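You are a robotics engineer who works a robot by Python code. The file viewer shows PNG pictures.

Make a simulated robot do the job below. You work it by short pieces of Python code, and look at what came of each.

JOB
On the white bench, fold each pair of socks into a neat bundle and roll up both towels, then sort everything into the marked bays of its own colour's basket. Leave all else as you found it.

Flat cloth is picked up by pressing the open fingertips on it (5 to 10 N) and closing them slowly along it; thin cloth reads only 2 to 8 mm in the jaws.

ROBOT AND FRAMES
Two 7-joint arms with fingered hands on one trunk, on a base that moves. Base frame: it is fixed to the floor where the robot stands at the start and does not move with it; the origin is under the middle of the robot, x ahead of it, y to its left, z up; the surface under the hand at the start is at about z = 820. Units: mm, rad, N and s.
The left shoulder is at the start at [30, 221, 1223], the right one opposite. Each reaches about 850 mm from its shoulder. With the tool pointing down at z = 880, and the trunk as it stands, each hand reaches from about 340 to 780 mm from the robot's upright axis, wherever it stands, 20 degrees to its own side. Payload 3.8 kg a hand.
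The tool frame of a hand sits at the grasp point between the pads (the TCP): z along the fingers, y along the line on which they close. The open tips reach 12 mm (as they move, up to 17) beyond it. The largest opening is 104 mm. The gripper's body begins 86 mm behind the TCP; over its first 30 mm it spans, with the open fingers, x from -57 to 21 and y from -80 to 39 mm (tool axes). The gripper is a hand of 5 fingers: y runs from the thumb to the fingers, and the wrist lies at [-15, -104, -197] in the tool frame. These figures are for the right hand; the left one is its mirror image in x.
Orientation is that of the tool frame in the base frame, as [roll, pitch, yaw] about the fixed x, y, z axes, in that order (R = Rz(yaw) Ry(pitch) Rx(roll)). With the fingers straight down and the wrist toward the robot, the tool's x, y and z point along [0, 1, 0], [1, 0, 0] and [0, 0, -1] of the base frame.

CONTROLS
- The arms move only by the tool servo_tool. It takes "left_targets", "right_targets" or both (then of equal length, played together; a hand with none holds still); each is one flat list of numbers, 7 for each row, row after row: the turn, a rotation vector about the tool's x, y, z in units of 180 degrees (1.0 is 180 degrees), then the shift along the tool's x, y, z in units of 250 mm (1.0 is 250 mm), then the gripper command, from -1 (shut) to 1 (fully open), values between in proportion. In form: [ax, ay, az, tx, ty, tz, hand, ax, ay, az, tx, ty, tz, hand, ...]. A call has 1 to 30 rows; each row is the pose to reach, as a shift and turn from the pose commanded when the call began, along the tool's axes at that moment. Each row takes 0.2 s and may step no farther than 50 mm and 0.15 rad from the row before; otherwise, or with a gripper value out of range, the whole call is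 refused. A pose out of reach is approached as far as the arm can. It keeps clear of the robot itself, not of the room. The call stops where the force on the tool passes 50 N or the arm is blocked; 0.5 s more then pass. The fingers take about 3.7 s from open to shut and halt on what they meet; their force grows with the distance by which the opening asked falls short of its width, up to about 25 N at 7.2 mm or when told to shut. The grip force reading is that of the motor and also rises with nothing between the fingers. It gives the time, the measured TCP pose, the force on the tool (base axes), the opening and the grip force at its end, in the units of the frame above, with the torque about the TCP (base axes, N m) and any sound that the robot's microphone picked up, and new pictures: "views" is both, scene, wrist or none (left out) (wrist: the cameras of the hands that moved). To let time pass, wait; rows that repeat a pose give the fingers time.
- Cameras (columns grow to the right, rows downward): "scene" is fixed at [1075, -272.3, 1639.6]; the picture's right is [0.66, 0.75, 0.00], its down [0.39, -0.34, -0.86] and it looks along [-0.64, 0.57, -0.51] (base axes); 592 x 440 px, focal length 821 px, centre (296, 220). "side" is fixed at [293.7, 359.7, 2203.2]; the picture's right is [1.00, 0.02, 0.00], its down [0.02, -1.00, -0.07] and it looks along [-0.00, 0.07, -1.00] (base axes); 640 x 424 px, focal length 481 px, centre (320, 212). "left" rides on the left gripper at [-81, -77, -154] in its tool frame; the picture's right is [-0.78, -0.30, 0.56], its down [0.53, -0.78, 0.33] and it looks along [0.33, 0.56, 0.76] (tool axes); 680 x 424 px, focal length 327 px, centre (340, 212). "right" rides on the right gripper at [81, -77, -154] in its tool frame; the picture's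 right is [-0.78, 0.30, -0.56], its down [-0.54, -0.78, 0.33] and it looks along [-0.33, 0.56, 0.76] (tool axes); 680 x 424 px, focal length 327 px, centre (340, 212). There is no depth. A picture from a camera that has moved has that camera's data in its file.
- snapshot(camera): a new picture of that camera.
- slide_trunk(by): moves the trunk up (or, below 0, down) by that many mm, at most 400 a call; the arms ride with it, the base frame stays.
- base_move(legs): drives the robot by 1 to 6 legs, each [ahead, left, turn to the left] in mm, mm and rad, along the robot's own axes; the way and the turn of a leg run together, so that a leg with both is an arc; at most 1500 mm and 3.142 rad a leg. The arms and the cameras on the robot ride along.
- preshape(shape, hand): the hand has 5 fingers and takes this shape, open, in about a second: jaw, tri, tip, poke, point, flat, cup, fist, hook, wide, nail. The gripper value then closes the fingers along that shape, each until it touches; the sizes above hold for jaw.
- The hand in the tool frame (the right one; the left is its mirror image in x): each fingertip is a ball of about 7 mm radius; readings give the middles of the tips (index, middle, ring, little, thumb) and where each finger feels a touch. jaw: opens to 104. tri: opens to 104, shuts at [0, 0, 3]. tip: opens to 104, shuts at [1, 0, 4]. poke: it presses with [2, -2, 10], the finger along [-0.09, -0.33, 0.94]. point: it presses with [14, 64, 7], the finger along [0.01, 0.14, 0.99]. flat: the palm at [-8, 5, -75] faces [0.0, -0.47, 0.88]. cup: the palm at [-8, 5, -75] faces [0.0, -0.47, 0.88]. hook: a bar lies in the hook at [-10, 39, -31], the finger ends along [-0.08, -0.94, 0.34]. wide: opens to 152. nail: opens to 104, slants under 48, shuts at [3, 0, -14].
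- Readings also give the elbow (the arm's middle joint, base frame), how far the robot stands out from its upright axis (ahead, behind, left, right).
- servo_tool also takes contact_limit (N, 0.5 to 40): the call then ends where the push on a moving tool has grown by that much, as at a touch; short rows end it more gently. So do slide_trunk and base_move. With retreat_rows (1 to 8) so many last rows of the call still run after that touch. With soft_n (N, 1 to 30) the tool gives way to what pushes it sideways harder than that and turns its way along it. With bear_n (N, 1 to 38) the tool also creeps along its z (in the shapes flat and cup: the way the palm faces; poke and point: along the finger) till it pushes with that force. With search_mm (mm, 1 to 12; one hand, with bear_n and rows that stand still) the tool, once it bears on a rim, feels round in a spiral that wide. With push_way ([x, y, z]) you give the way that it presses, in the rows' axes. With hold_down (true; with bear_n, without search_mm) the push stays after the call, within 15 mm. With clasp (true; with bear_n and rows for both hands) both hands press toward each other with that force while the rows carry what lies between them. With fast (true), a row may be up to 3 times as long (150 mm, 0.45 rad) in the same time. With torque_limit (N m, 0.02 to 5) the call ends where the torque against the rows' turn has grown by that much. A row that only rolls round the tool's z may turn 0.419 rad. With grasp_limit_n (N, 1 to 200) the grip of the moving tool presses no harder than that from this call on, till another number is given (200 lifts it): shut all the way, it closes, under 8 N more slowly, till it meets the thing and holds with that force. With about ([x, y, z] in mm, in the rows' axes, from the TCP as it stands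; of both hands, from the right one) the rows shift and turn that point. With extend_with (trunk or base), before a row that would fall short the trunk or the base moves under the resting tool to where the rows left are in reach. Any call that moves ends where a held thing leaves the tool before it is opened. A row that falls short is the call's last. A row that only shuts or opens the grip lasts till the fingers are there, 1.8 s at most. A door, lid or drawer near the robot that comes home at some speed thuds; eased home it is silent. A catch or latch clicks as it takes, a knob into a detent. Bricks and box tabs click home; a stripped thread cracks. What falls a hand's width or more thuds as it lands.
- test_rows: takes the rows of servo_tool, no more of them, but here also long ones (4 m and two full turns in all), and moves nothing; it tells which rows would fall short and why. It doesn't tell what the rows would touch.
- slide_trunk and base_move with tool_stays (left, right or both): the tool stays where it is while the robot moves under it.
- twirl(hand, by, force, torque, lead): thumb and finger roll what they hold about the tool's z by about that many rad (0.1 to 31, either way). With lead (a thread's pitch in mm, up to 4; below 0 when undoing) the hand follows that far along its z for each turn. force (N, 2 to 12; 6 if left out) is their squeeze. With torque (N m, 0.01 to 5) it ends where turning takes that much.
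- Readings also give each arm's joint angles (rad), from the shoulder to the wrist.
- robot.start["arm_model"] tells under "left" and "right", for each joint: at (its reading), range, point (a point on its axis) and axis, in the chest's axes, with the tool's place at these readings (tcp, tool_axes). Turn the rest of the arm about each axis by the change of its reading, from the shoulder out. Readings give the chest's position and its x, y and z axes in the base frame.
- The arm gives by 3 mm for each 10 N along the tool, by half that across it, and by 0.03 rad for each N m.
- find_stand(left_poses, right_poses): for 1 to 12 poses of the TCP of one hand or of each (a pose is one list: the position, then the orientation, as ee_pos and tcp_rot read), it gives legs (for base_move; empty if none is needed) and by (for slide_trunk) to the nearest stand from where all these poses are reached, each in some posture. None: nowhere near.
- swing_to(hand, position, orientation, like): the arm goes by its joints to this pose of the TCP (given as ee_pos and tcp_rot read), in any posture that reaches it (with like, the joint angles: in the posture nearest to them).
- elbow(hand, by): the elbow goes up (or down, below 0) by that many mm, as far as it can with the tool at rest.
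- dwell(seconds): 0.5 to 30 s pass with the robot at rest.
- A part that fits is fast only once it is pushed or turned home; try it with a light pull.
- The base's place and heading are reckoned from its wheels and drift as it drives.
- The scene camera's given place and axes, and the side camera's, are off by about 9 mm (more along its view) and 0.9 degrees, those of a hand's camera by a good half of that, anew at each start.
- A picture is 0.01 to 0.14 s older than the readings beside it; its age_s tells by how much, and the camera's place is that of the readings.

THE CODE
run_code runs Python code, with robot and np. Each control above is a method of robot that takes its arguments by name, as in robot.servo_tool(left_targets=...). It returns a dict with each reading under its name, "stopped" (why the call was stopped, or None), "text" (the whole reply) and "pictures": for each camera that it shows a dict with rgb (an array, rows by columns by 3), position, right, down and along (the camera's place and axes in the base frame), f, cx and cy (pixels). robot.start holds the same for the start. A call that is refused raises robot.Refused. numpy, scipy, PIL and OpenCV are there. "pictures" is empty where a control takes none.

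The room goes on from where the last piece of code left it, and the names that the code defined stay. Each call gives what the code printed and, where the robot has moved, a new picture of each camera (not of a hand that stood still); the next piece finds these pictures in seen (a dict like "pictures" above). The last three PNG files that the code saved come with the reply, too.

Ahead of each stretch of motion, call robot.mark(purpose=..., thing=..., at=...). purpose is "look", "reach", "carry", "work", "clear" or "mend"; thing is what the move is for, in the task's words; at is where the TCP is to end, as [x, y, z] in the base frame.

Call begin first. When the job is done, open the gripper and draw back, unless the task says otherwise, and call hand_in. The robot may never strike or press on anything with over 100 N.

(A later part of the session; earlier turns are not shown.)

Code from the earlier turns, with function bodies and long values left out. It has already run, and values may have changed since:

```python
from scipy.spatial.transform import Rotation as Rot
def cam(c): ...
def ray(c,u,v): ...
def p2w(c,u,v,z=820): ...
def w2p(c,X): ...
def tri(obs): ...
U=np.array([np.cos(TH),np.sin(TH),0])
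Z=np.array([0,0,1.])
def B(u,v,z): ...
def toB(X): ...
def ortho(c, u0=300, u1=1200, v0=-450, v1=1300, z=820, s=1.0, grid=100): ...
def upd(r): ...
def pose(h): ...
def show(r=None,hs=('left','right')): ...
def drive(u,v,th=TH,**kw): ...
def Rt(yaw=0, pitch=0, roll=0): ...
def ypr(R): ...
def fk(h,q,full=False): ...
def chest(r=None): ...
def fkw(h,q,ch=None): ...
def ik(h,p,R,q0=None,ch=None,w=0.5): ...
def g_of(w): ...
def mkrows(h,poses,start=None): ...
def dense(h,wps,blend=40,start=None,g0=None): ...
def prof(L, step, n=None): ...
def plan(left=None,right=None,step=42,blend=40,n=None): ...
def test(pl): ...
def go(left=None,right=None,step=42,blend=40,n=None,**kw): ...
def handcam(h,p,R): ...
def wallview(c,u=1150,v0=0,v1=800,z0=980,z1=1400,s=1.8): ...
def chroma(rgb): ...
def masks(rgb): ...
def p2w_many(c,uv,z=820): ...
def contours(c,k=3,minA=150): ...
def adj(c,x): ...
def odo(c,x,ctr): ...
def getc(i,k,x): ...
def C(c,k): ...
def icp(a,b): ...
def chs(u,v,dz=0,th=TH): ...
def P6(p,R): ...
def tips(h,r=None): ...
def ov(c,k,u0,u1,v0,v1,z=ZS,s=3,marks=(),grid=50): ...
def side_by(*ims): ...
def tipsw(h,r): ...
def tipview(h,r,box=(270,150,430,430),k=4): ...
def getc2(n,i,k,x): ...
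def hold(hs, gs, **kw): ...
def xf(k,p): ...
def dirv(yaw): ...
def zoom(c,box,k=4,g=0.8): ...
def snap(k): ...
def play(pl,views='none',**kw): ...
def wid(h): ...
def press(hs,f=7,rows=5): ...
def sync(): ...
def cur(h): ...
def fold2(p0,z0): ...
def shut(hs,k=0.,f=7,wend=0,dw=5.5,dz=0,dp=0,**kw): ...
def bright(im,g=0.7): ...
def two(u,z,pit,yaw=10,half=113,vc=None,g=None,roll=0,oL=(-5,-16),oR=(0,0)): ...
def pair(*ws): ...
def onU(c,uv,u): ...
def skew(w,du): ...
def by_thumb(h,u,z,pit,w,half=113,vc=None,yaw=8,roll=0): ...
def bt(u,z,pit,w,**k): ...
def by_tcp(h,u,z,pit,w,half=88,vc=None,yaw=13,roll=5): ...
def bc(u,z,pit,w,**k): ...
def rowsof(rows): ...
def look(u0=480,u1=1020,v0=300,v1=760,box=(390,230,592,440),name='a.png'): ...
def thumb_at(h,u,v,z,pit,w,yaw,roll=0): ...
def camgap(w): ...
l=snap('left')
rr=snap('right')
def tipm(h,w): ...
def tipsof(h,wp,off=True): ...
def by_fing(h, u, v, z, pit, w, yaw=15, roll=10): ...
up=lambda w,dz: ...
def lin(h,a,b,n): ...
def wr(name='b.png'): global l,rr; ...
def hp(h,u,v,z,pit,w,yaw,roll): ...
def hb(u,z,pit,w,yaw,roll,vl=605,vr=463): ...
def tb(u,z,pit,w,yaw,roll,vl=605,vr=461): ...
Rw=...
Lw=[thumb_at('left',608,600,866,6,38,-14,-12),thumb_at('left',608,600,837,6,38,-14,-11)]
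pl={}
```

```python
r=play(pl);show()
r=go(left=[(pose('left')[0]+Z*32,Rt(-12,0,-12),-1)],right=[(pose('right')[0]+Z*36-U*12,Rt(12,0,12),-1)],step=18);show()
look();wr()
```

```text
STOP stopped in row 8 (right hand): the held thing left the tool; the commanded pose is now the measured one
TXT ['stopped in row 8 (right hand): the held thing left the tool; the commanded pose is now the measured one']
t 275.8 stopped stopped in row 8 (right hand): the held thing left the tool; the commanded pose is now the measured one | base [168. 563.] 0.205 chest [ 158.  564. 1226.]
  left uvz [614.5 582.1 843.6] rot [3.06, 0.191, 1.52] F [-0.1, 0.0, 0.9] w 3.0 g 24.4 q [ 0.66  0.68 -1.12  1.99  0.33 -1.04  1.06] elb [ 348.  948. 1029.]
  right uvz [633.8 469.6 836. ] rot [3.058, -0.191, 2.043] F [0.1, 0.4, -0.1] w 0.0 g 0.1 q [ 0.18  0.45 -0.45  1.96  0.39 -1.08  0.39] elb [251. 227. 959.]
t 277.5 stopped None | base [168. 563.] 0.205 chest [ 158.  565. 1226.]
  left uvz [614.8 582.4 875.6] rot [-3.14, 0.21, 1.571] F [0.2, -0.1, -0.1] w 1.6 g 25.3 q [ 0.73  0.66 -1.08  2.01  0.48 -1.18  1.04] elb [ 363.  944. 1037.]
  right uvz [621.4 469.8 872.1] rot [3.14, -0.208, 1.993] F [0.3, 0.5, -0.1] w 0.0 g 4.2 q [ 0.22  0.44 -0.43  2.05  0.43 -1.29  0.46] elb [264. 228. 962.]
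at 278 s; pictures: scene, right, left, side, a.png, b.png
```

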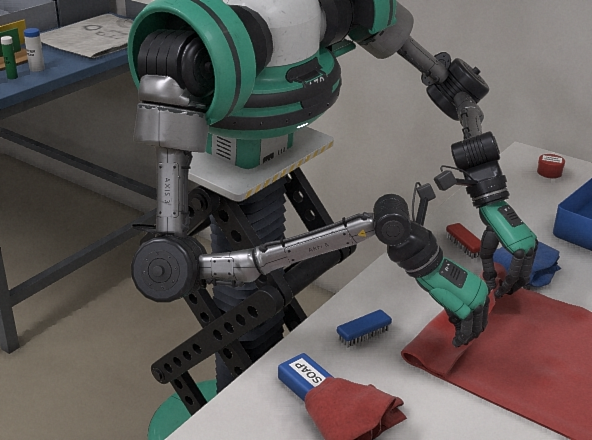

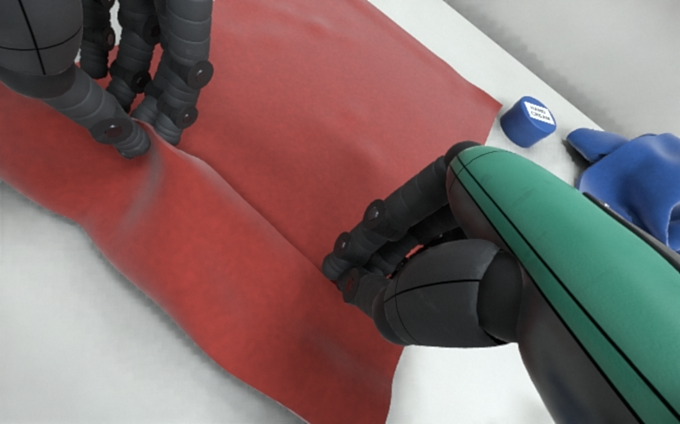

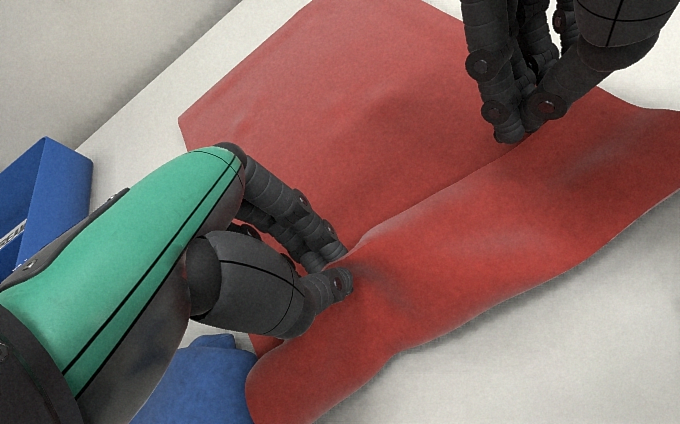

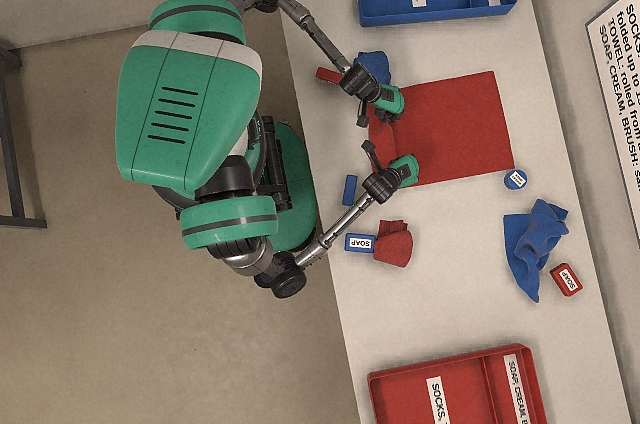

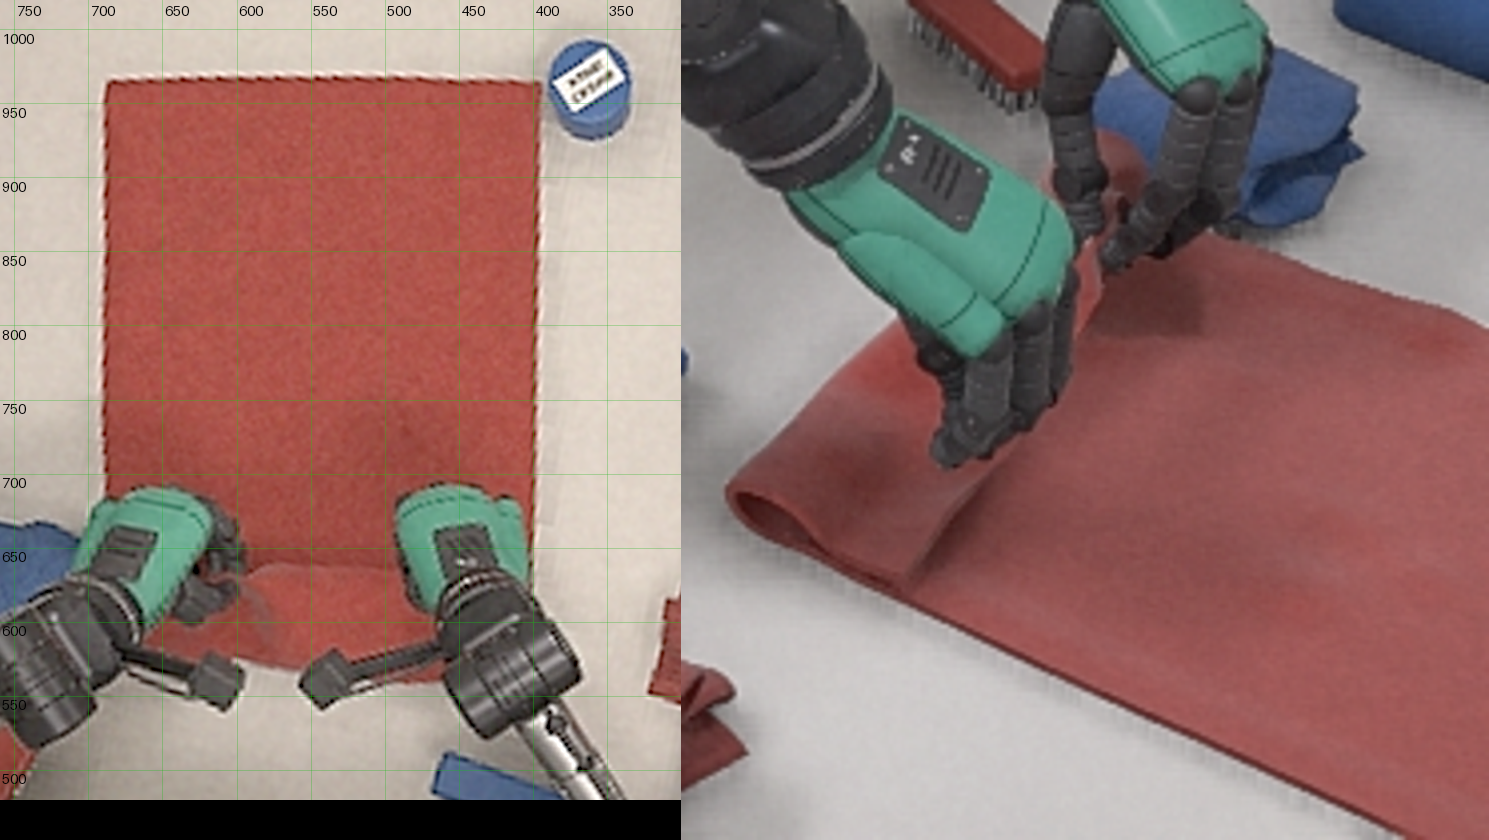

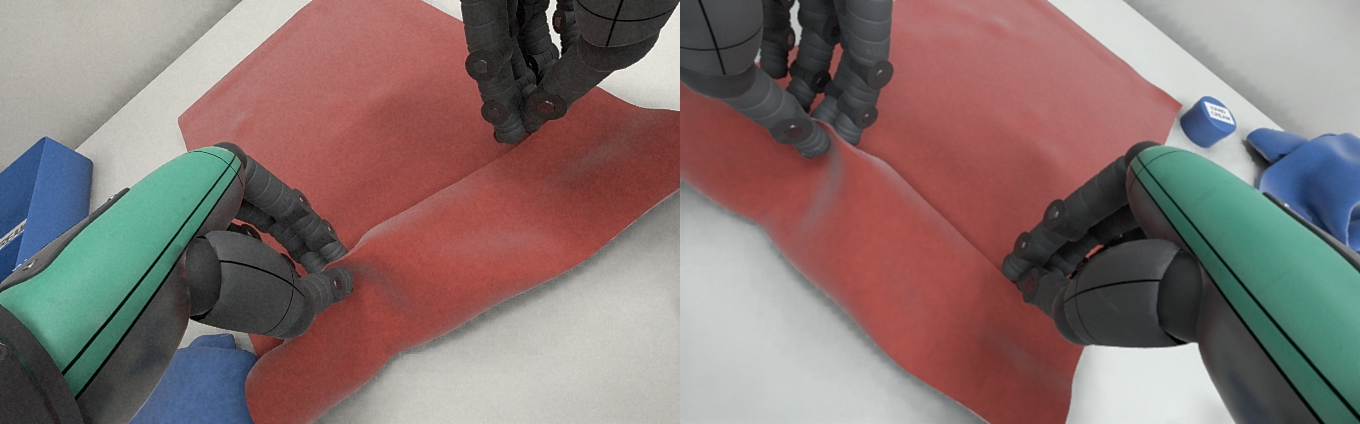

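```python
sync()
Lw=[(B(620,582,905),Rt(-12,-3,-14),-1)]
Rw=[thumb_at('right',610,470,866,2,24,13,11),thumb_at('right',610,470,846,3,42,13,11),thumb_at('right',610,470,838,1,42,13,11)]
pl=plan(left=Lw,right=Rw,step=8,blend=5,n=9)
print([camgap(x).tolist() for x in zip(pl['left'],pl['right'])])
r=play(pl);show();print(tips('right'))
look();wr()
side_by(bright(ov(rr,'right',520,740,380,720,z=832,s=2.2)),bright(ov(l,'left',520,740,380,720,z=838,s=2.2))).save('c.png')
```

```text
[[-5.0, 52.0, 8.0], [-4.0, 50.0, 15.0], [-3.0, 49.0, 24.0], [-3.0, 49.0, 33.0], [-2.0, 49.0, 43.0], [-2.0, 49.0, 53.0], [-3.0, 49.0, 62.0], [-3.0, 49.0, 69.0], [-4.0, 49.0, 72.0]]
t 280.5 stopped None | base [168. 563.] 0.205 chest [ 158.  565. 1226.]
  left uvz [619.5 581.  905.7] rot [-3.095, 0.246, 1.58] F [0.2, 0.2, -0.5] w 1.6 g 25.0 q [ 0.78  0.66 -1.02  2.02  0.61 -1.24  1.01] elb [ 374.  942. 1046.]
  right uvz [637.8 475.5 840.2] rot [3.124, -0.199, 2.009] F [0.5, 0.7, -0.1] w 40.2 g 0.1 q [ 0.24  0.42 -0.46  1.93  0.4  -1.18  0.42] elb [267. 236. 959.]
[[663.38765828 488.19010386 837.84534598]
 [667.26013273 471.47744383 834.89561104]
 [671.78389332 454.76655675 835.70297914]
 [677.78208804 440.00988725 843.90068401]
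 [609.44604167 469.34232413 836.50251449]]
at 281 s; pictures: scene, right, left, side, a.png, b.png, c.png
```

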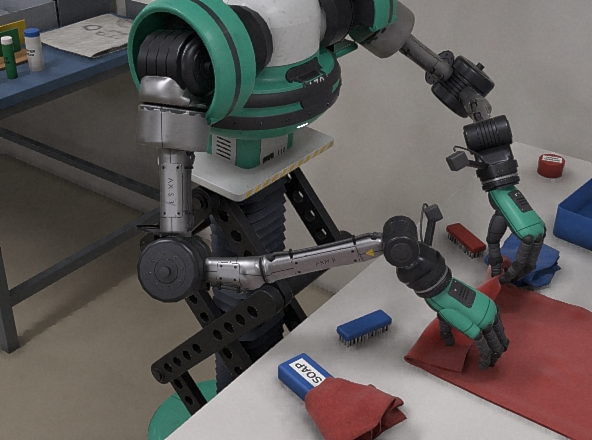

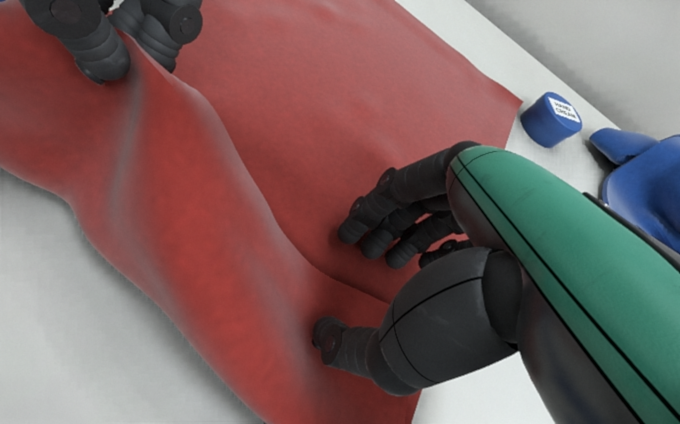

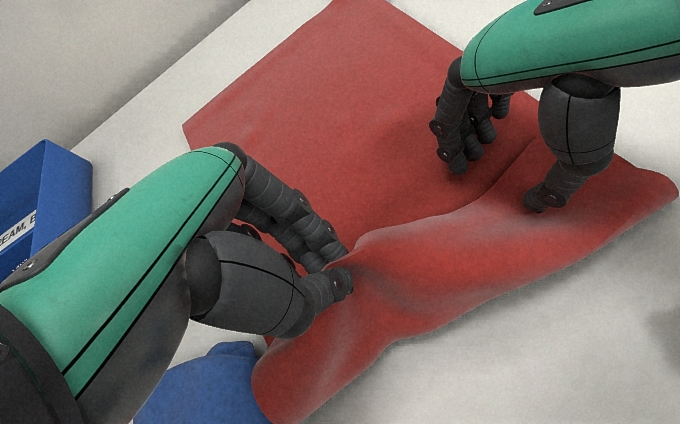

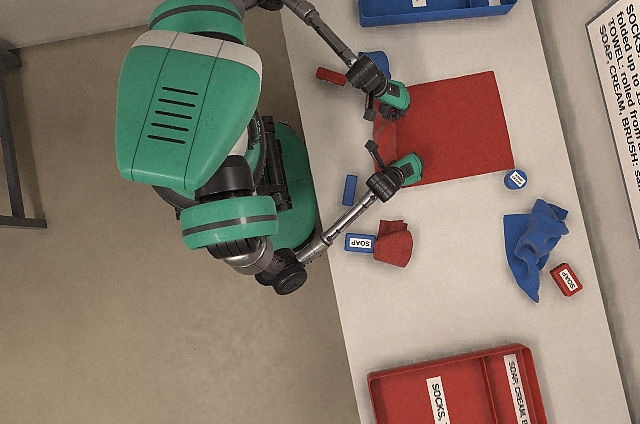

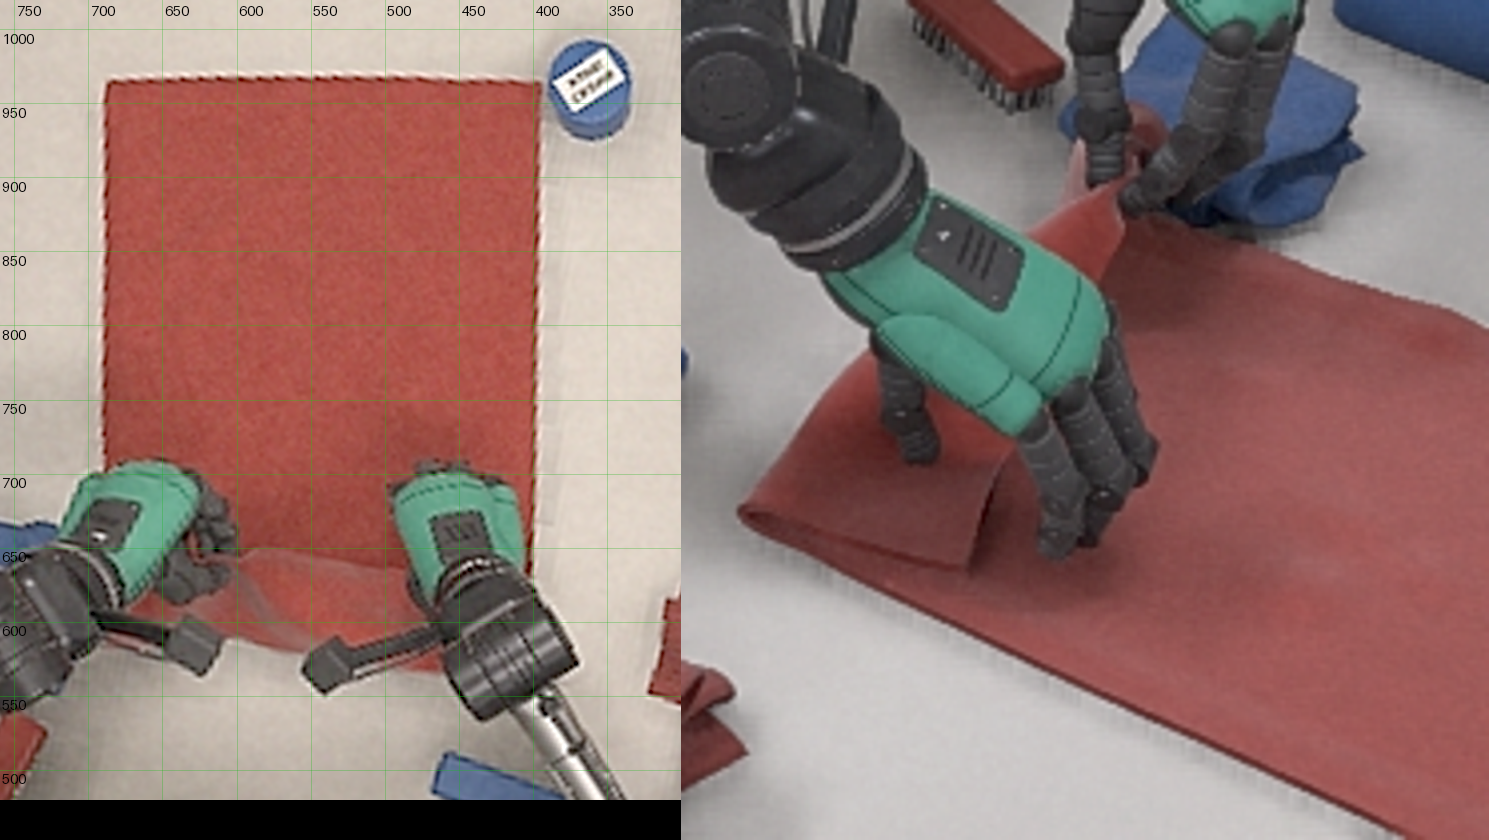

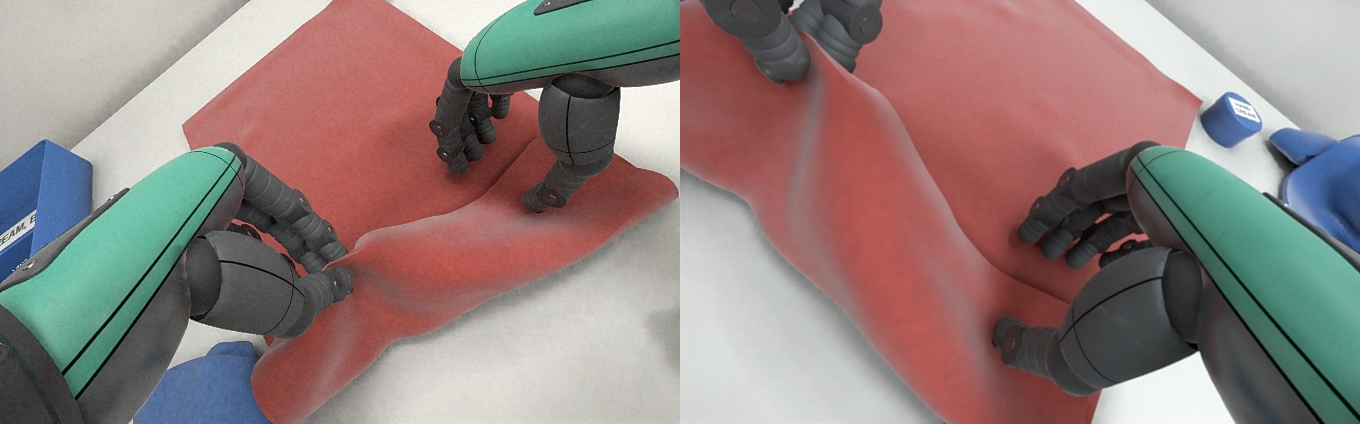

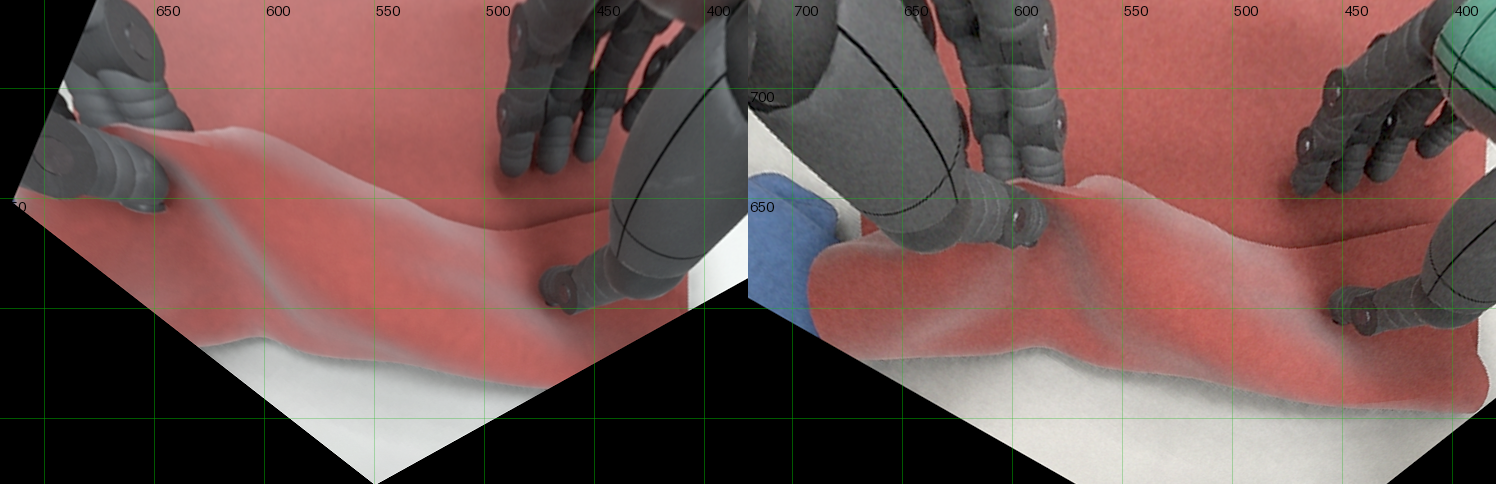

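```python
r=press(('right',),f=4,rows=2);print(tips('right')[:,2])
r=shut(('right',),k=-0.9,f=4,dp=2);show()
print(tips('right'))
wr()
```

```text
[832.44534598 829.49561104 830.30297914 838.50068401 831.10251449]
t 284.6 stopped None | base [168. 563.] 0.205 chest [ 158.  565. 1226.]
  left uvz [619.3 581.1 905.9] rot [-3.095, 0.246, 1.578] F [0.1, 0.3, -0.3] w 1.6 g 25.0 q [ 0.78  0.66 -1.02  2.02  0.61 -1.24  1.01] elb [ 374.  942. 1046.]
  right uvz [623.3 473.3 834. ] rot [3.088, -0.192, 2.017] F [1.4, 0.7, 4.9] w 7.4 g 25.2 q [ 0.16  0.44 -0.46  1.98  0.37 -1.13  0.43] elb [247. 230. 957.]
[[633.2885396  485.87309806 832.33411148]
 [637.17163833 466.28087448 828.61439113]
 [636.99450858 447.59228805 829.63682056]
 [640.26370039 431.42345153 837.92724339]
 [619.11338139 475.64434992 833.93648508]]
at 285 s; pictures: scene, right, side, b.png
```

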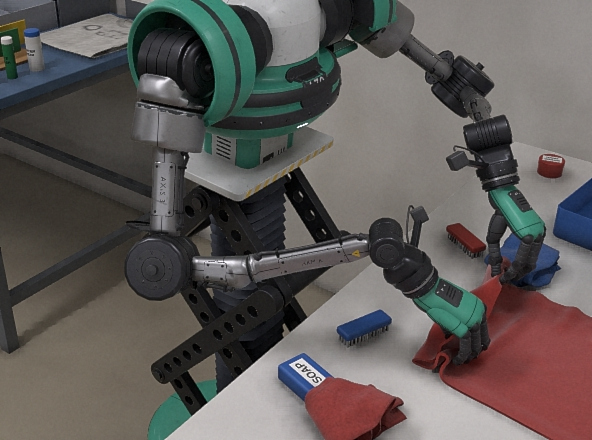

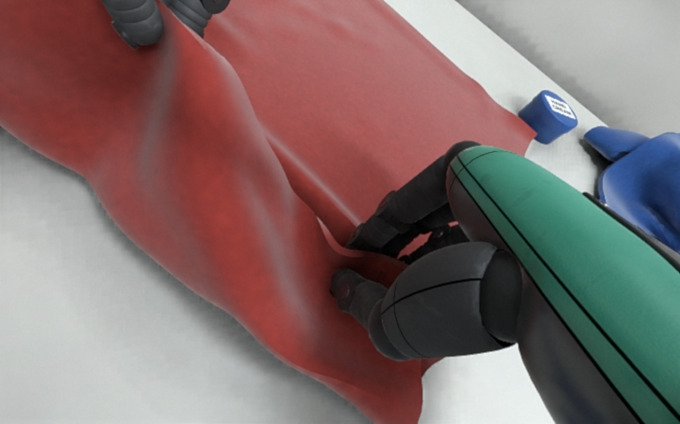

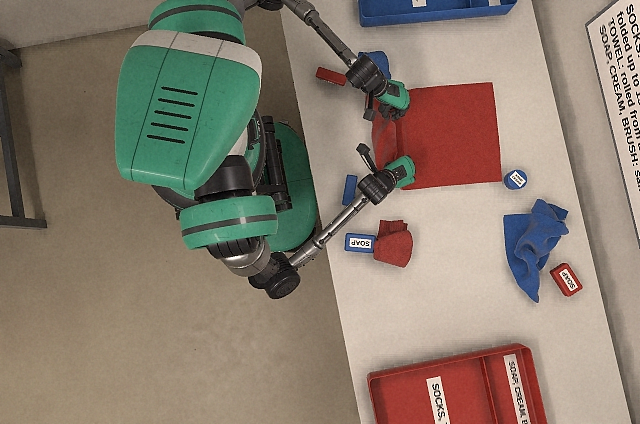

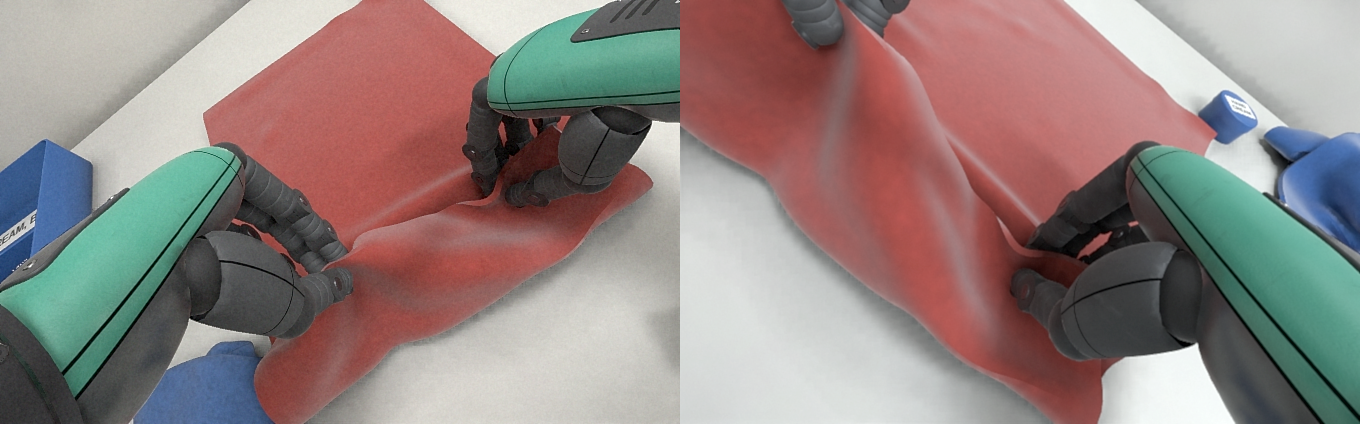

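```python
robot.mark(purpose='mend',thing='red towel: push the lower layer flat again',at=[float(x) for x in B(640,476,835)])
p,R=pose('right');y=R[:,1]*[1,1,0];y/=np.linalg.norm(y);ax=np.cross(y,Z)
ws=[8,13,18,24,29,35,40,46,46]
pl={'right':[(p+y*0.9*(w-7.4)/2,Rot.from_rotvec(ax*np.radians(-3)*(w-7.4)/38.6).as_matrix()@R,g_of(w)) for w in ws]}
r=play(pl,bear_n=4);show();print(tips('right'))
look();wr()
```

```text
t 287.6 stopped None | base [168. 563.] 0.205 chest [ 158.  565. 1226.]
  left uvz [619.4 581.  905.9] rot [-3.095, 0.246, 1.58] F [0.0, 0.2, -0.4] w 1.6 g 25.0 q [ 0.78  0.66 -1.02  2.02  0.61 -1.24  1.01] elb [ 374.  942. 1046.]
  right uvz [640.  477.2 833.5] rot [3.14, -0.187, 2.006] F [0.8, 0.5, 2.1] w 34.0 g 10.0 q [ 0.25  0.4  -0.48  1.9   0.39 -1.19  0.42] elb [271. 240. 959.]
[[653.66052695 485.29857626 832.41369488]
 [667.86781623 472.9964874  828.64652872]
 [670.8971852  457.51321139 828.61354863]
 [676.63250991 439.55956988 836.97015123]
 [628.69738121 476.46282309 835.56184049]]
at 288 s; pictures: scene, right, side, a.png, b.png
```

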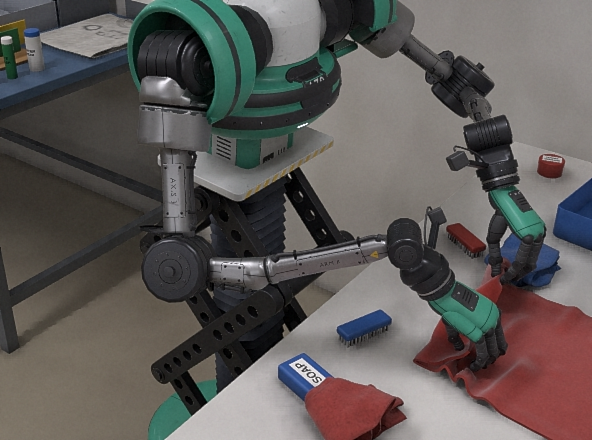

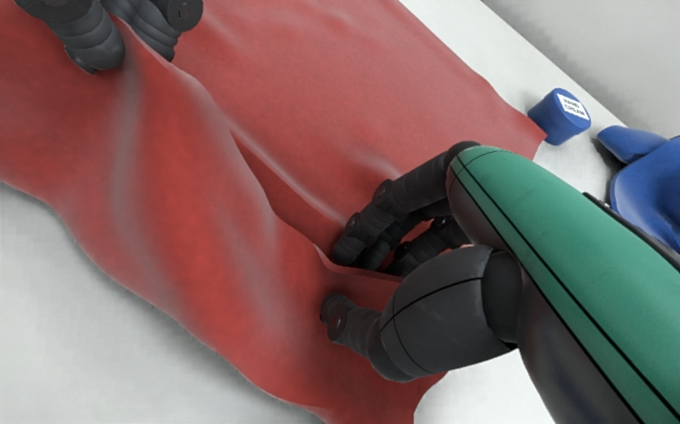

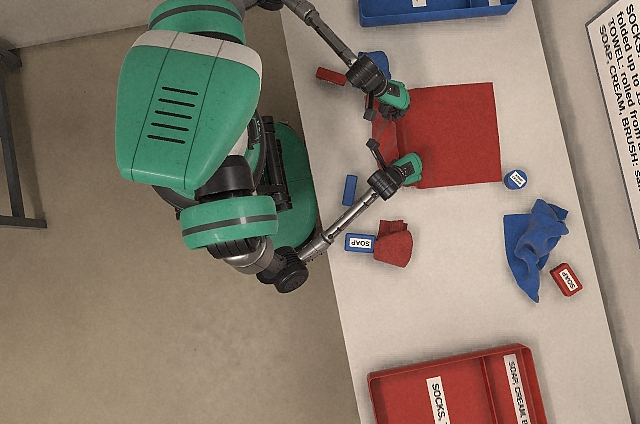

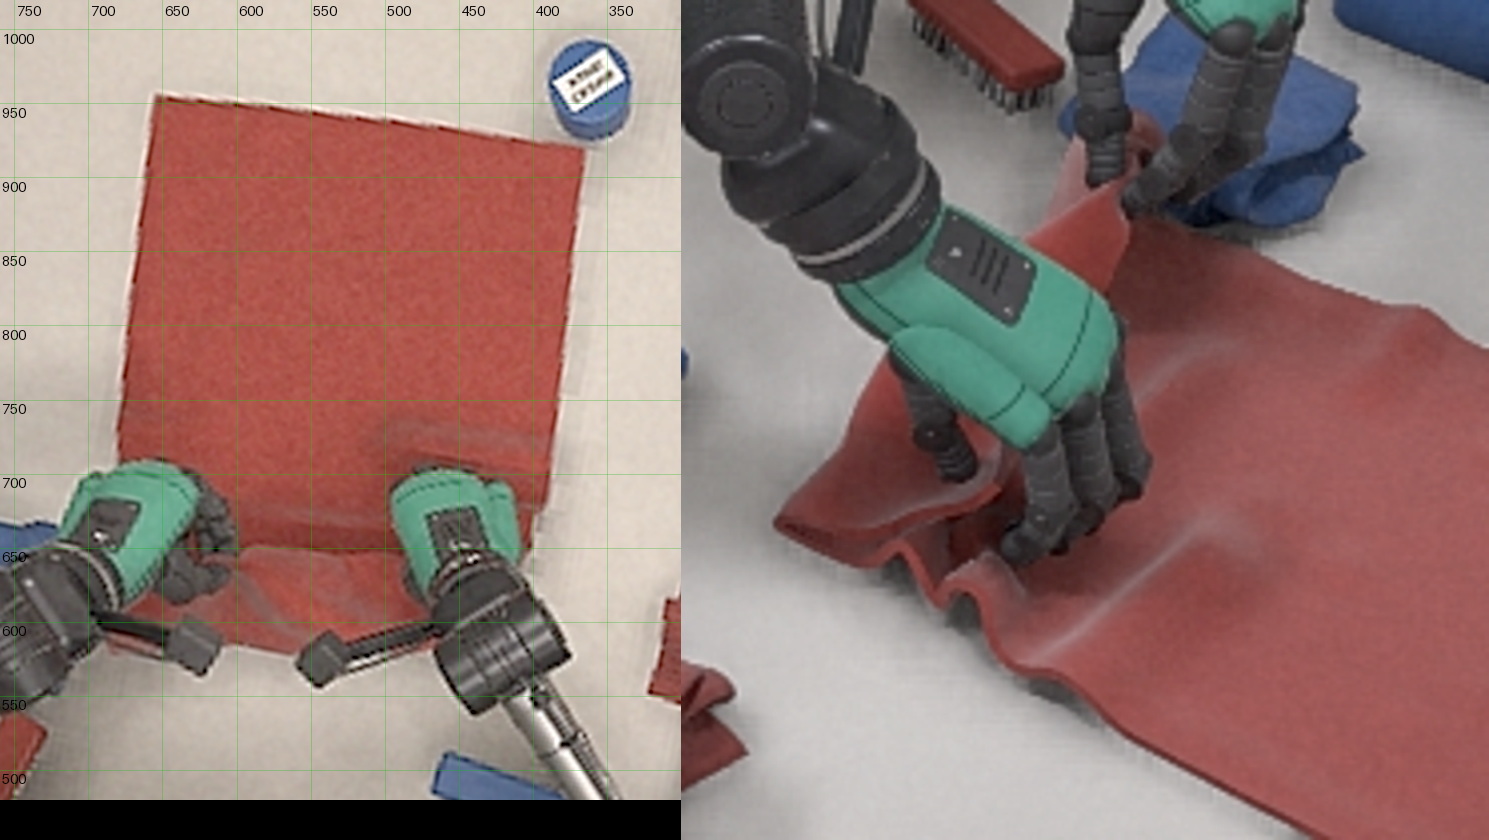

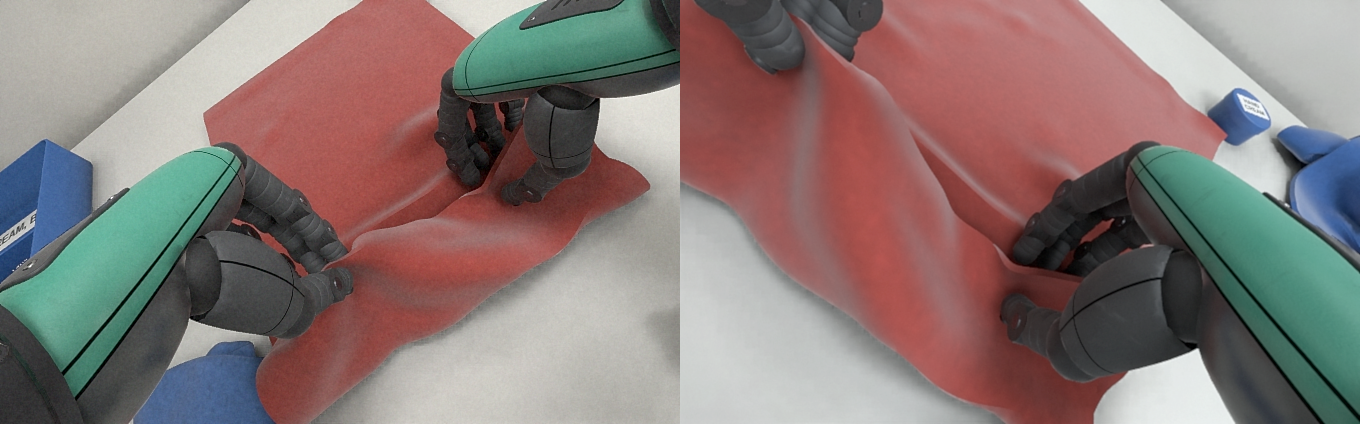

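```python
sync()
c0=np.array([937.5,510]);c1=np.array([982,545.]);a=np.radians(6.3);M=np.array([[np.cos(a),-np.sin(a)],[np.sin(a),np.cos(a)]])
P0=np.array([822.,490]);P1=c1+M@(P0-c0);print(P1)
def rp(u,v,z,yaw,w=92,pit=2.5,roll=8): return (B(u,v,z),Rt(yaw,pit,roll),g_of(w))
Wa=[(B(645,477,862),Rt(13,0,11),g_of(52)),rp(700,475,885,13,66),rp(810,488,872,14,90),rp(*P0,850,14),rp(*P0,834,14)]
Wb=[rp(P0[0]+8,P0[1]+18,832,18),rp(*P1,832,20.3)]
print(tipsof('right',Wa[-1],False).tolist())
pl=plan(right=Wa+Wb,step=40,blend=15)
print([camgap((pose('left'),x)).tolist() for x in pl['right']])
t=test(pl)
```

```text
[869.39219587 512.44646796]
[[872.2, 509.1, 834.1], [876.4, 492.9, 830.8], [881.4, 476.7, 832.5], [882.6, 459.1, 848.4], [769.7, 477.3, 829.6]]
[[-15.0, 47.0, 58.0], [-39.0, 45.0, 41.0], [-70.0, 41.0, 34.0], [-107.0, 37.0, 38.0], [-145.0, 34.0, 43.0], [-176.0, 30.0, 56.0], [-185.0, 24.0, 84.0], [-211.0, 17.0, 86.0], [-227.0, 17.0, 86.0]]
TEST 9 rows: every row is in reach
right fingertips at the last pose, as now bent (base frame): [[753.0, 695.0, 828.0], [765.0, 684.0, 826.0], [769.0, 668.0, 827.0], [779.0, 653.0, 836.0], [728.0, 675.0, 827.0]]
at 288 s; pictures: scene, side
```

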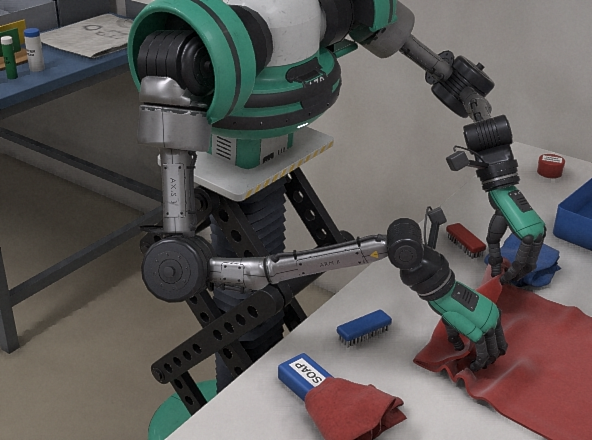

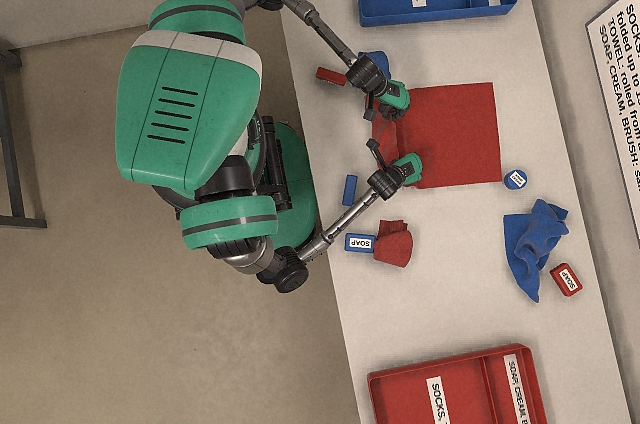

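```python
robot.mark(purpose='mend',thing='red towel: smooth and square it',at=[float(x) for x in B(*P1,832)])
Wa[-1]=rp(*P0,835,14,pit=2);Wb=[rp(P0[0]+8,P0[1]+14,832,18,pit=2),rp(*P1,832,20.3,pit=2)]
r=go(right=Wa,left=[(B(612,584,886),Rt(-12,-3,-14),-1)],step=36,blend=15)
r=press(('right',),f=3,rows=2);show(hs=('right',))
z=pose('right')[0][2]
Wb=[(B(*toB(w[0])[:2],z),w[1],w[2]) for w in Wb]
r=go(right=Wb,step=14,blend=10,bear_n=3);show()
look();wr()
```

```text
t 292.3 stopped None | base [168. 563.] 0.205 chest [ 158.  564. 1225.]
  right uvz [821.2 491.  831.3] rot [3.113, -0.138, 2.025] F [0.5, -0.3, 2.9] w 91.3 g 0.1 q [ 0.84  0.17 -0.62  1.02  0.54 -0.93  0.2 ] elb [ 415.  309. 1031.]
t 294.1 stopped None | base [168. 563.] 0.205 chest [ 158.  564. 1225.]
  left uvz [611.3 583.6 886.2] rot [-3.09, 0.241, 1.59] F [0.3, 0.2, 0.0] w 1.6 g 25.3 q [ 0.74  0.67 -1.04  2.02  0.56 -1.22  1.03] elb [ 365.  945. 1040.]
  right uvz [867.3 512.5 833.2] rot [3.108, -0.136, 2.142] F [-0.1, 0.7, 3.8] w 90.6 g 2.5 q [ 1.18 -0.08 -0.56  0.28  0.78 -0.72 -0.26] elb [ 468.  380. 1117.]
at 294 s; pictures: scene, right, left, side, a.png, b.png
```

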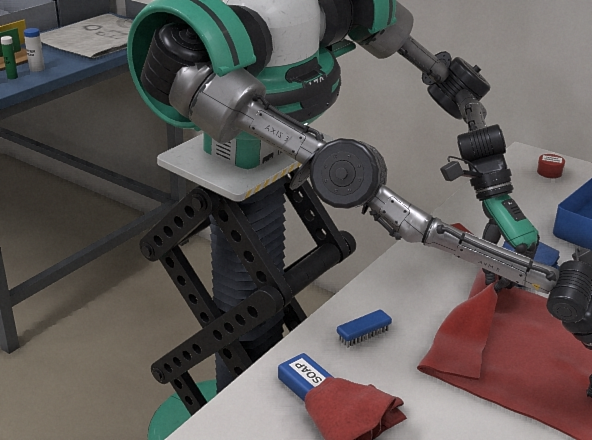

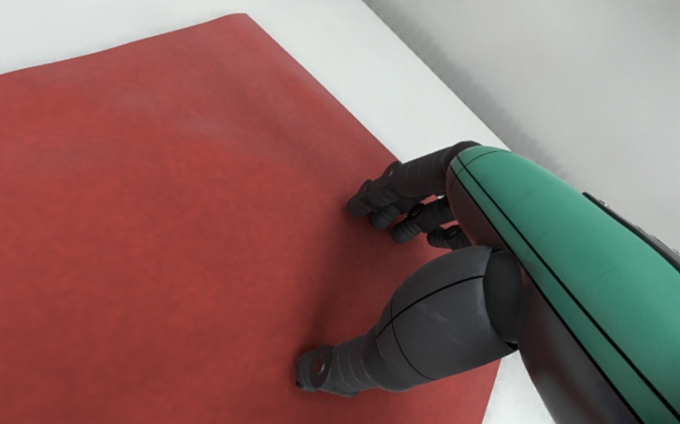

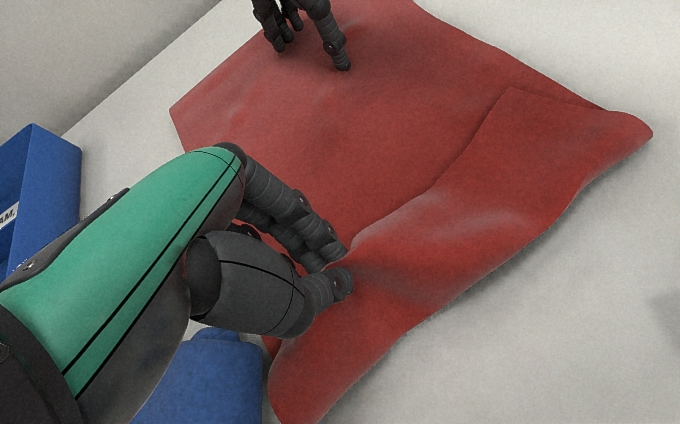

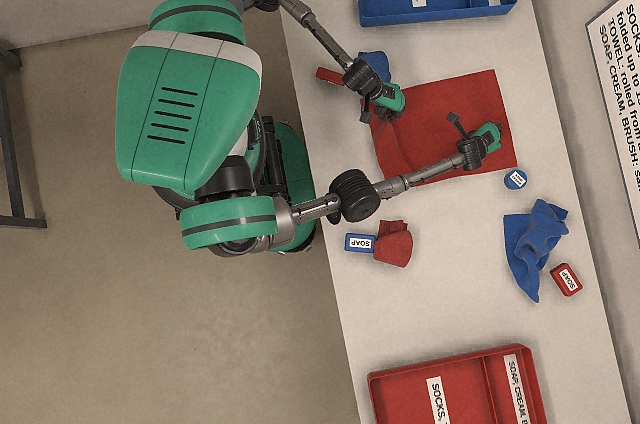

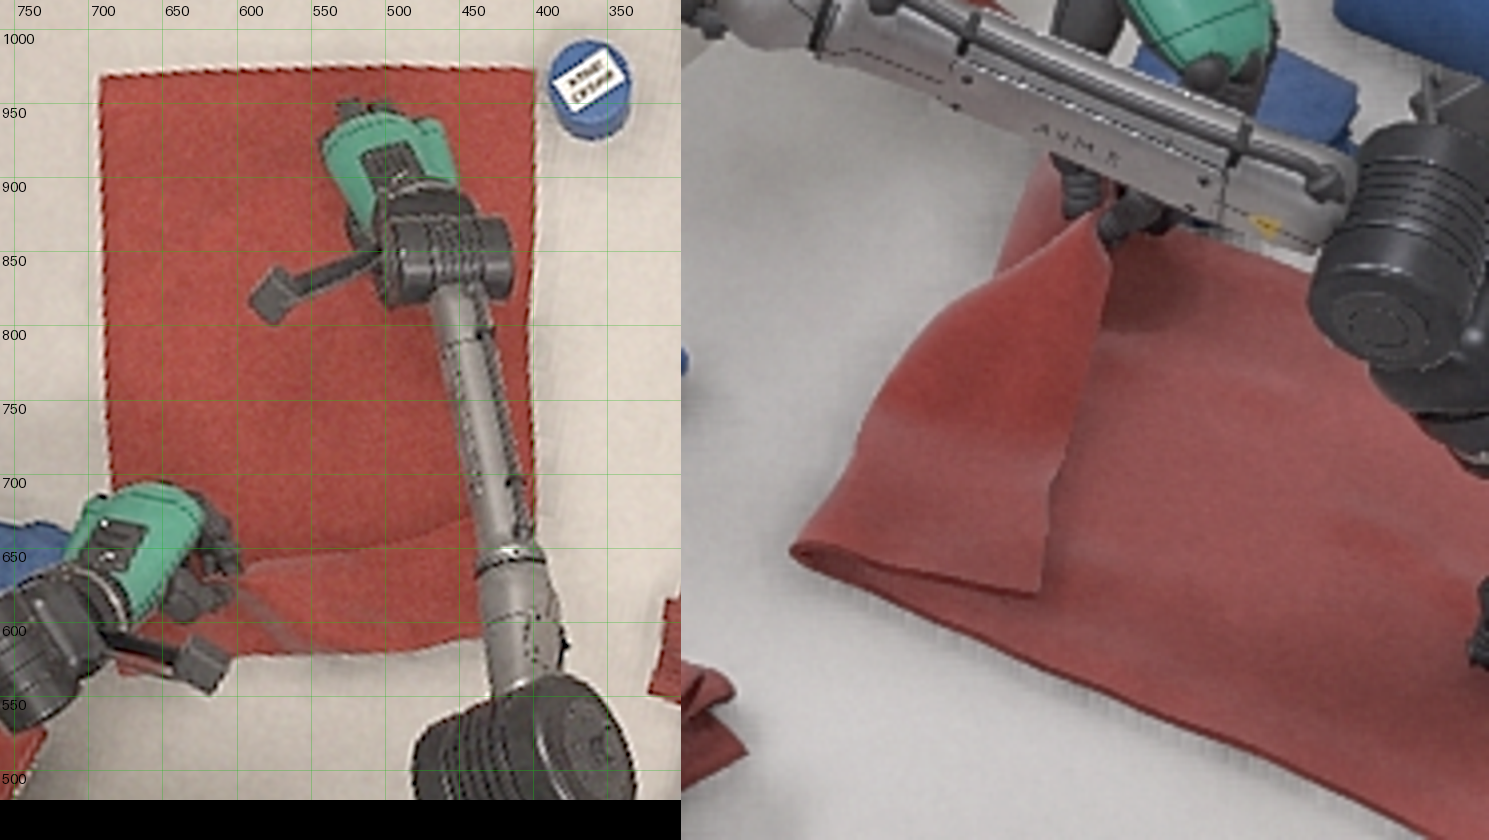

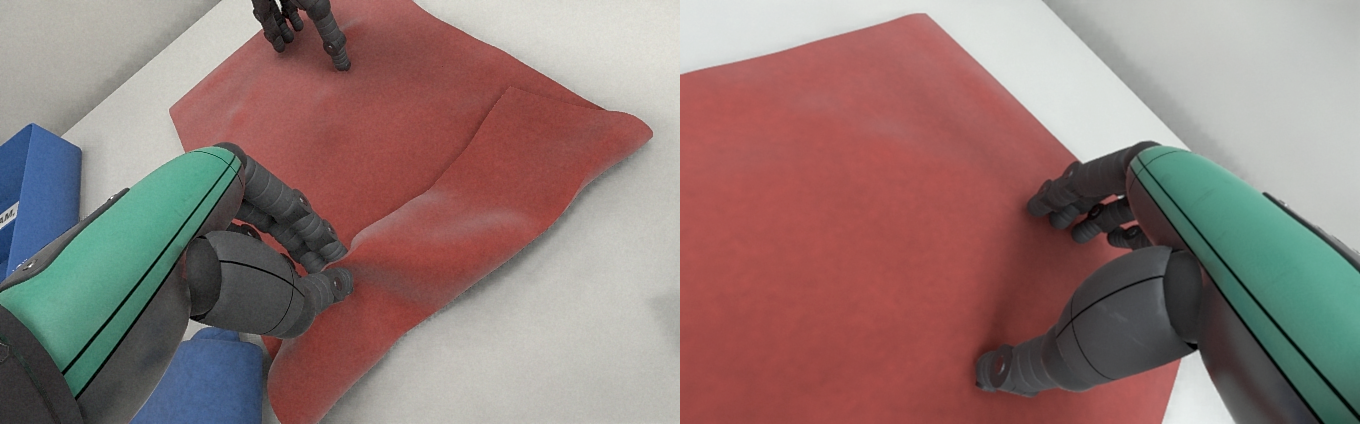

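```python
sync()
robot.mark(purpose='reach',thing='red towel hem',at=[float(x) for x in B(660,490,838)])
Rw=[rp(855,505,868,19,80,roll=9),(B(720,482,885),Rt(15,4,11),g_of(50)),thumb_at('right',634,484,862,5,42,15,11),thumb_at('right',633,484,837,5,42,15,11)]
pl=plan(right=Rw,step=36,blend=14)
print([camgap((pose('left'),x)).tolist() for x in pl['right']])
r=play(pl)
r=press(('right',),f=5,rows=2);show(hs=('right',));print(tips('right'))
wr()
side_by(bright(ov(rr,'right',520,740,380,720,z=832,s=2.2)),bright(ov(l,'left',520,740,380,720,z=838,s=2.2))).save('c.png')
```

```text
[[-228.0, 21.0, 48.0], [-208.0, 28.0, 28.0], [-176.0, 34.0, 24.0], [-144.0, 39.0, 20.0], [-111.0, 45.0, 16.0], [-79.0, 48.0, 16.0], [-47.0, 44.0, 26.0], [-24.0, 41.0, 44.0], [-23.0, 41.0, 58.0]]
t 297.8 stopped None | base [168. 563.] 0.205 chest [ 158.  564. 1226.]
  right uvz [662.3 491.2 836.6] rot [3.051, -0.193, 2.06] F [0.4, -0.6, 3.7] w 41.9 g 0.1 q [ 0.35  0.48 -0.6   1.84  0.43 -1.03  0.48] elb [292. 221. 974.]
[[687.62867844 505.2554312  836.28708413]
 [692.94952954 488.96268475 832.69056404]
 [697.0264401  472.90358052 834.01115928]
 [702.93694664 457.11945916 842.8212345 ]
 [634.93538511 484.51787082 831.13728533]]
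at 298 s; pictures: scene, right, side, b.png, c.png
```

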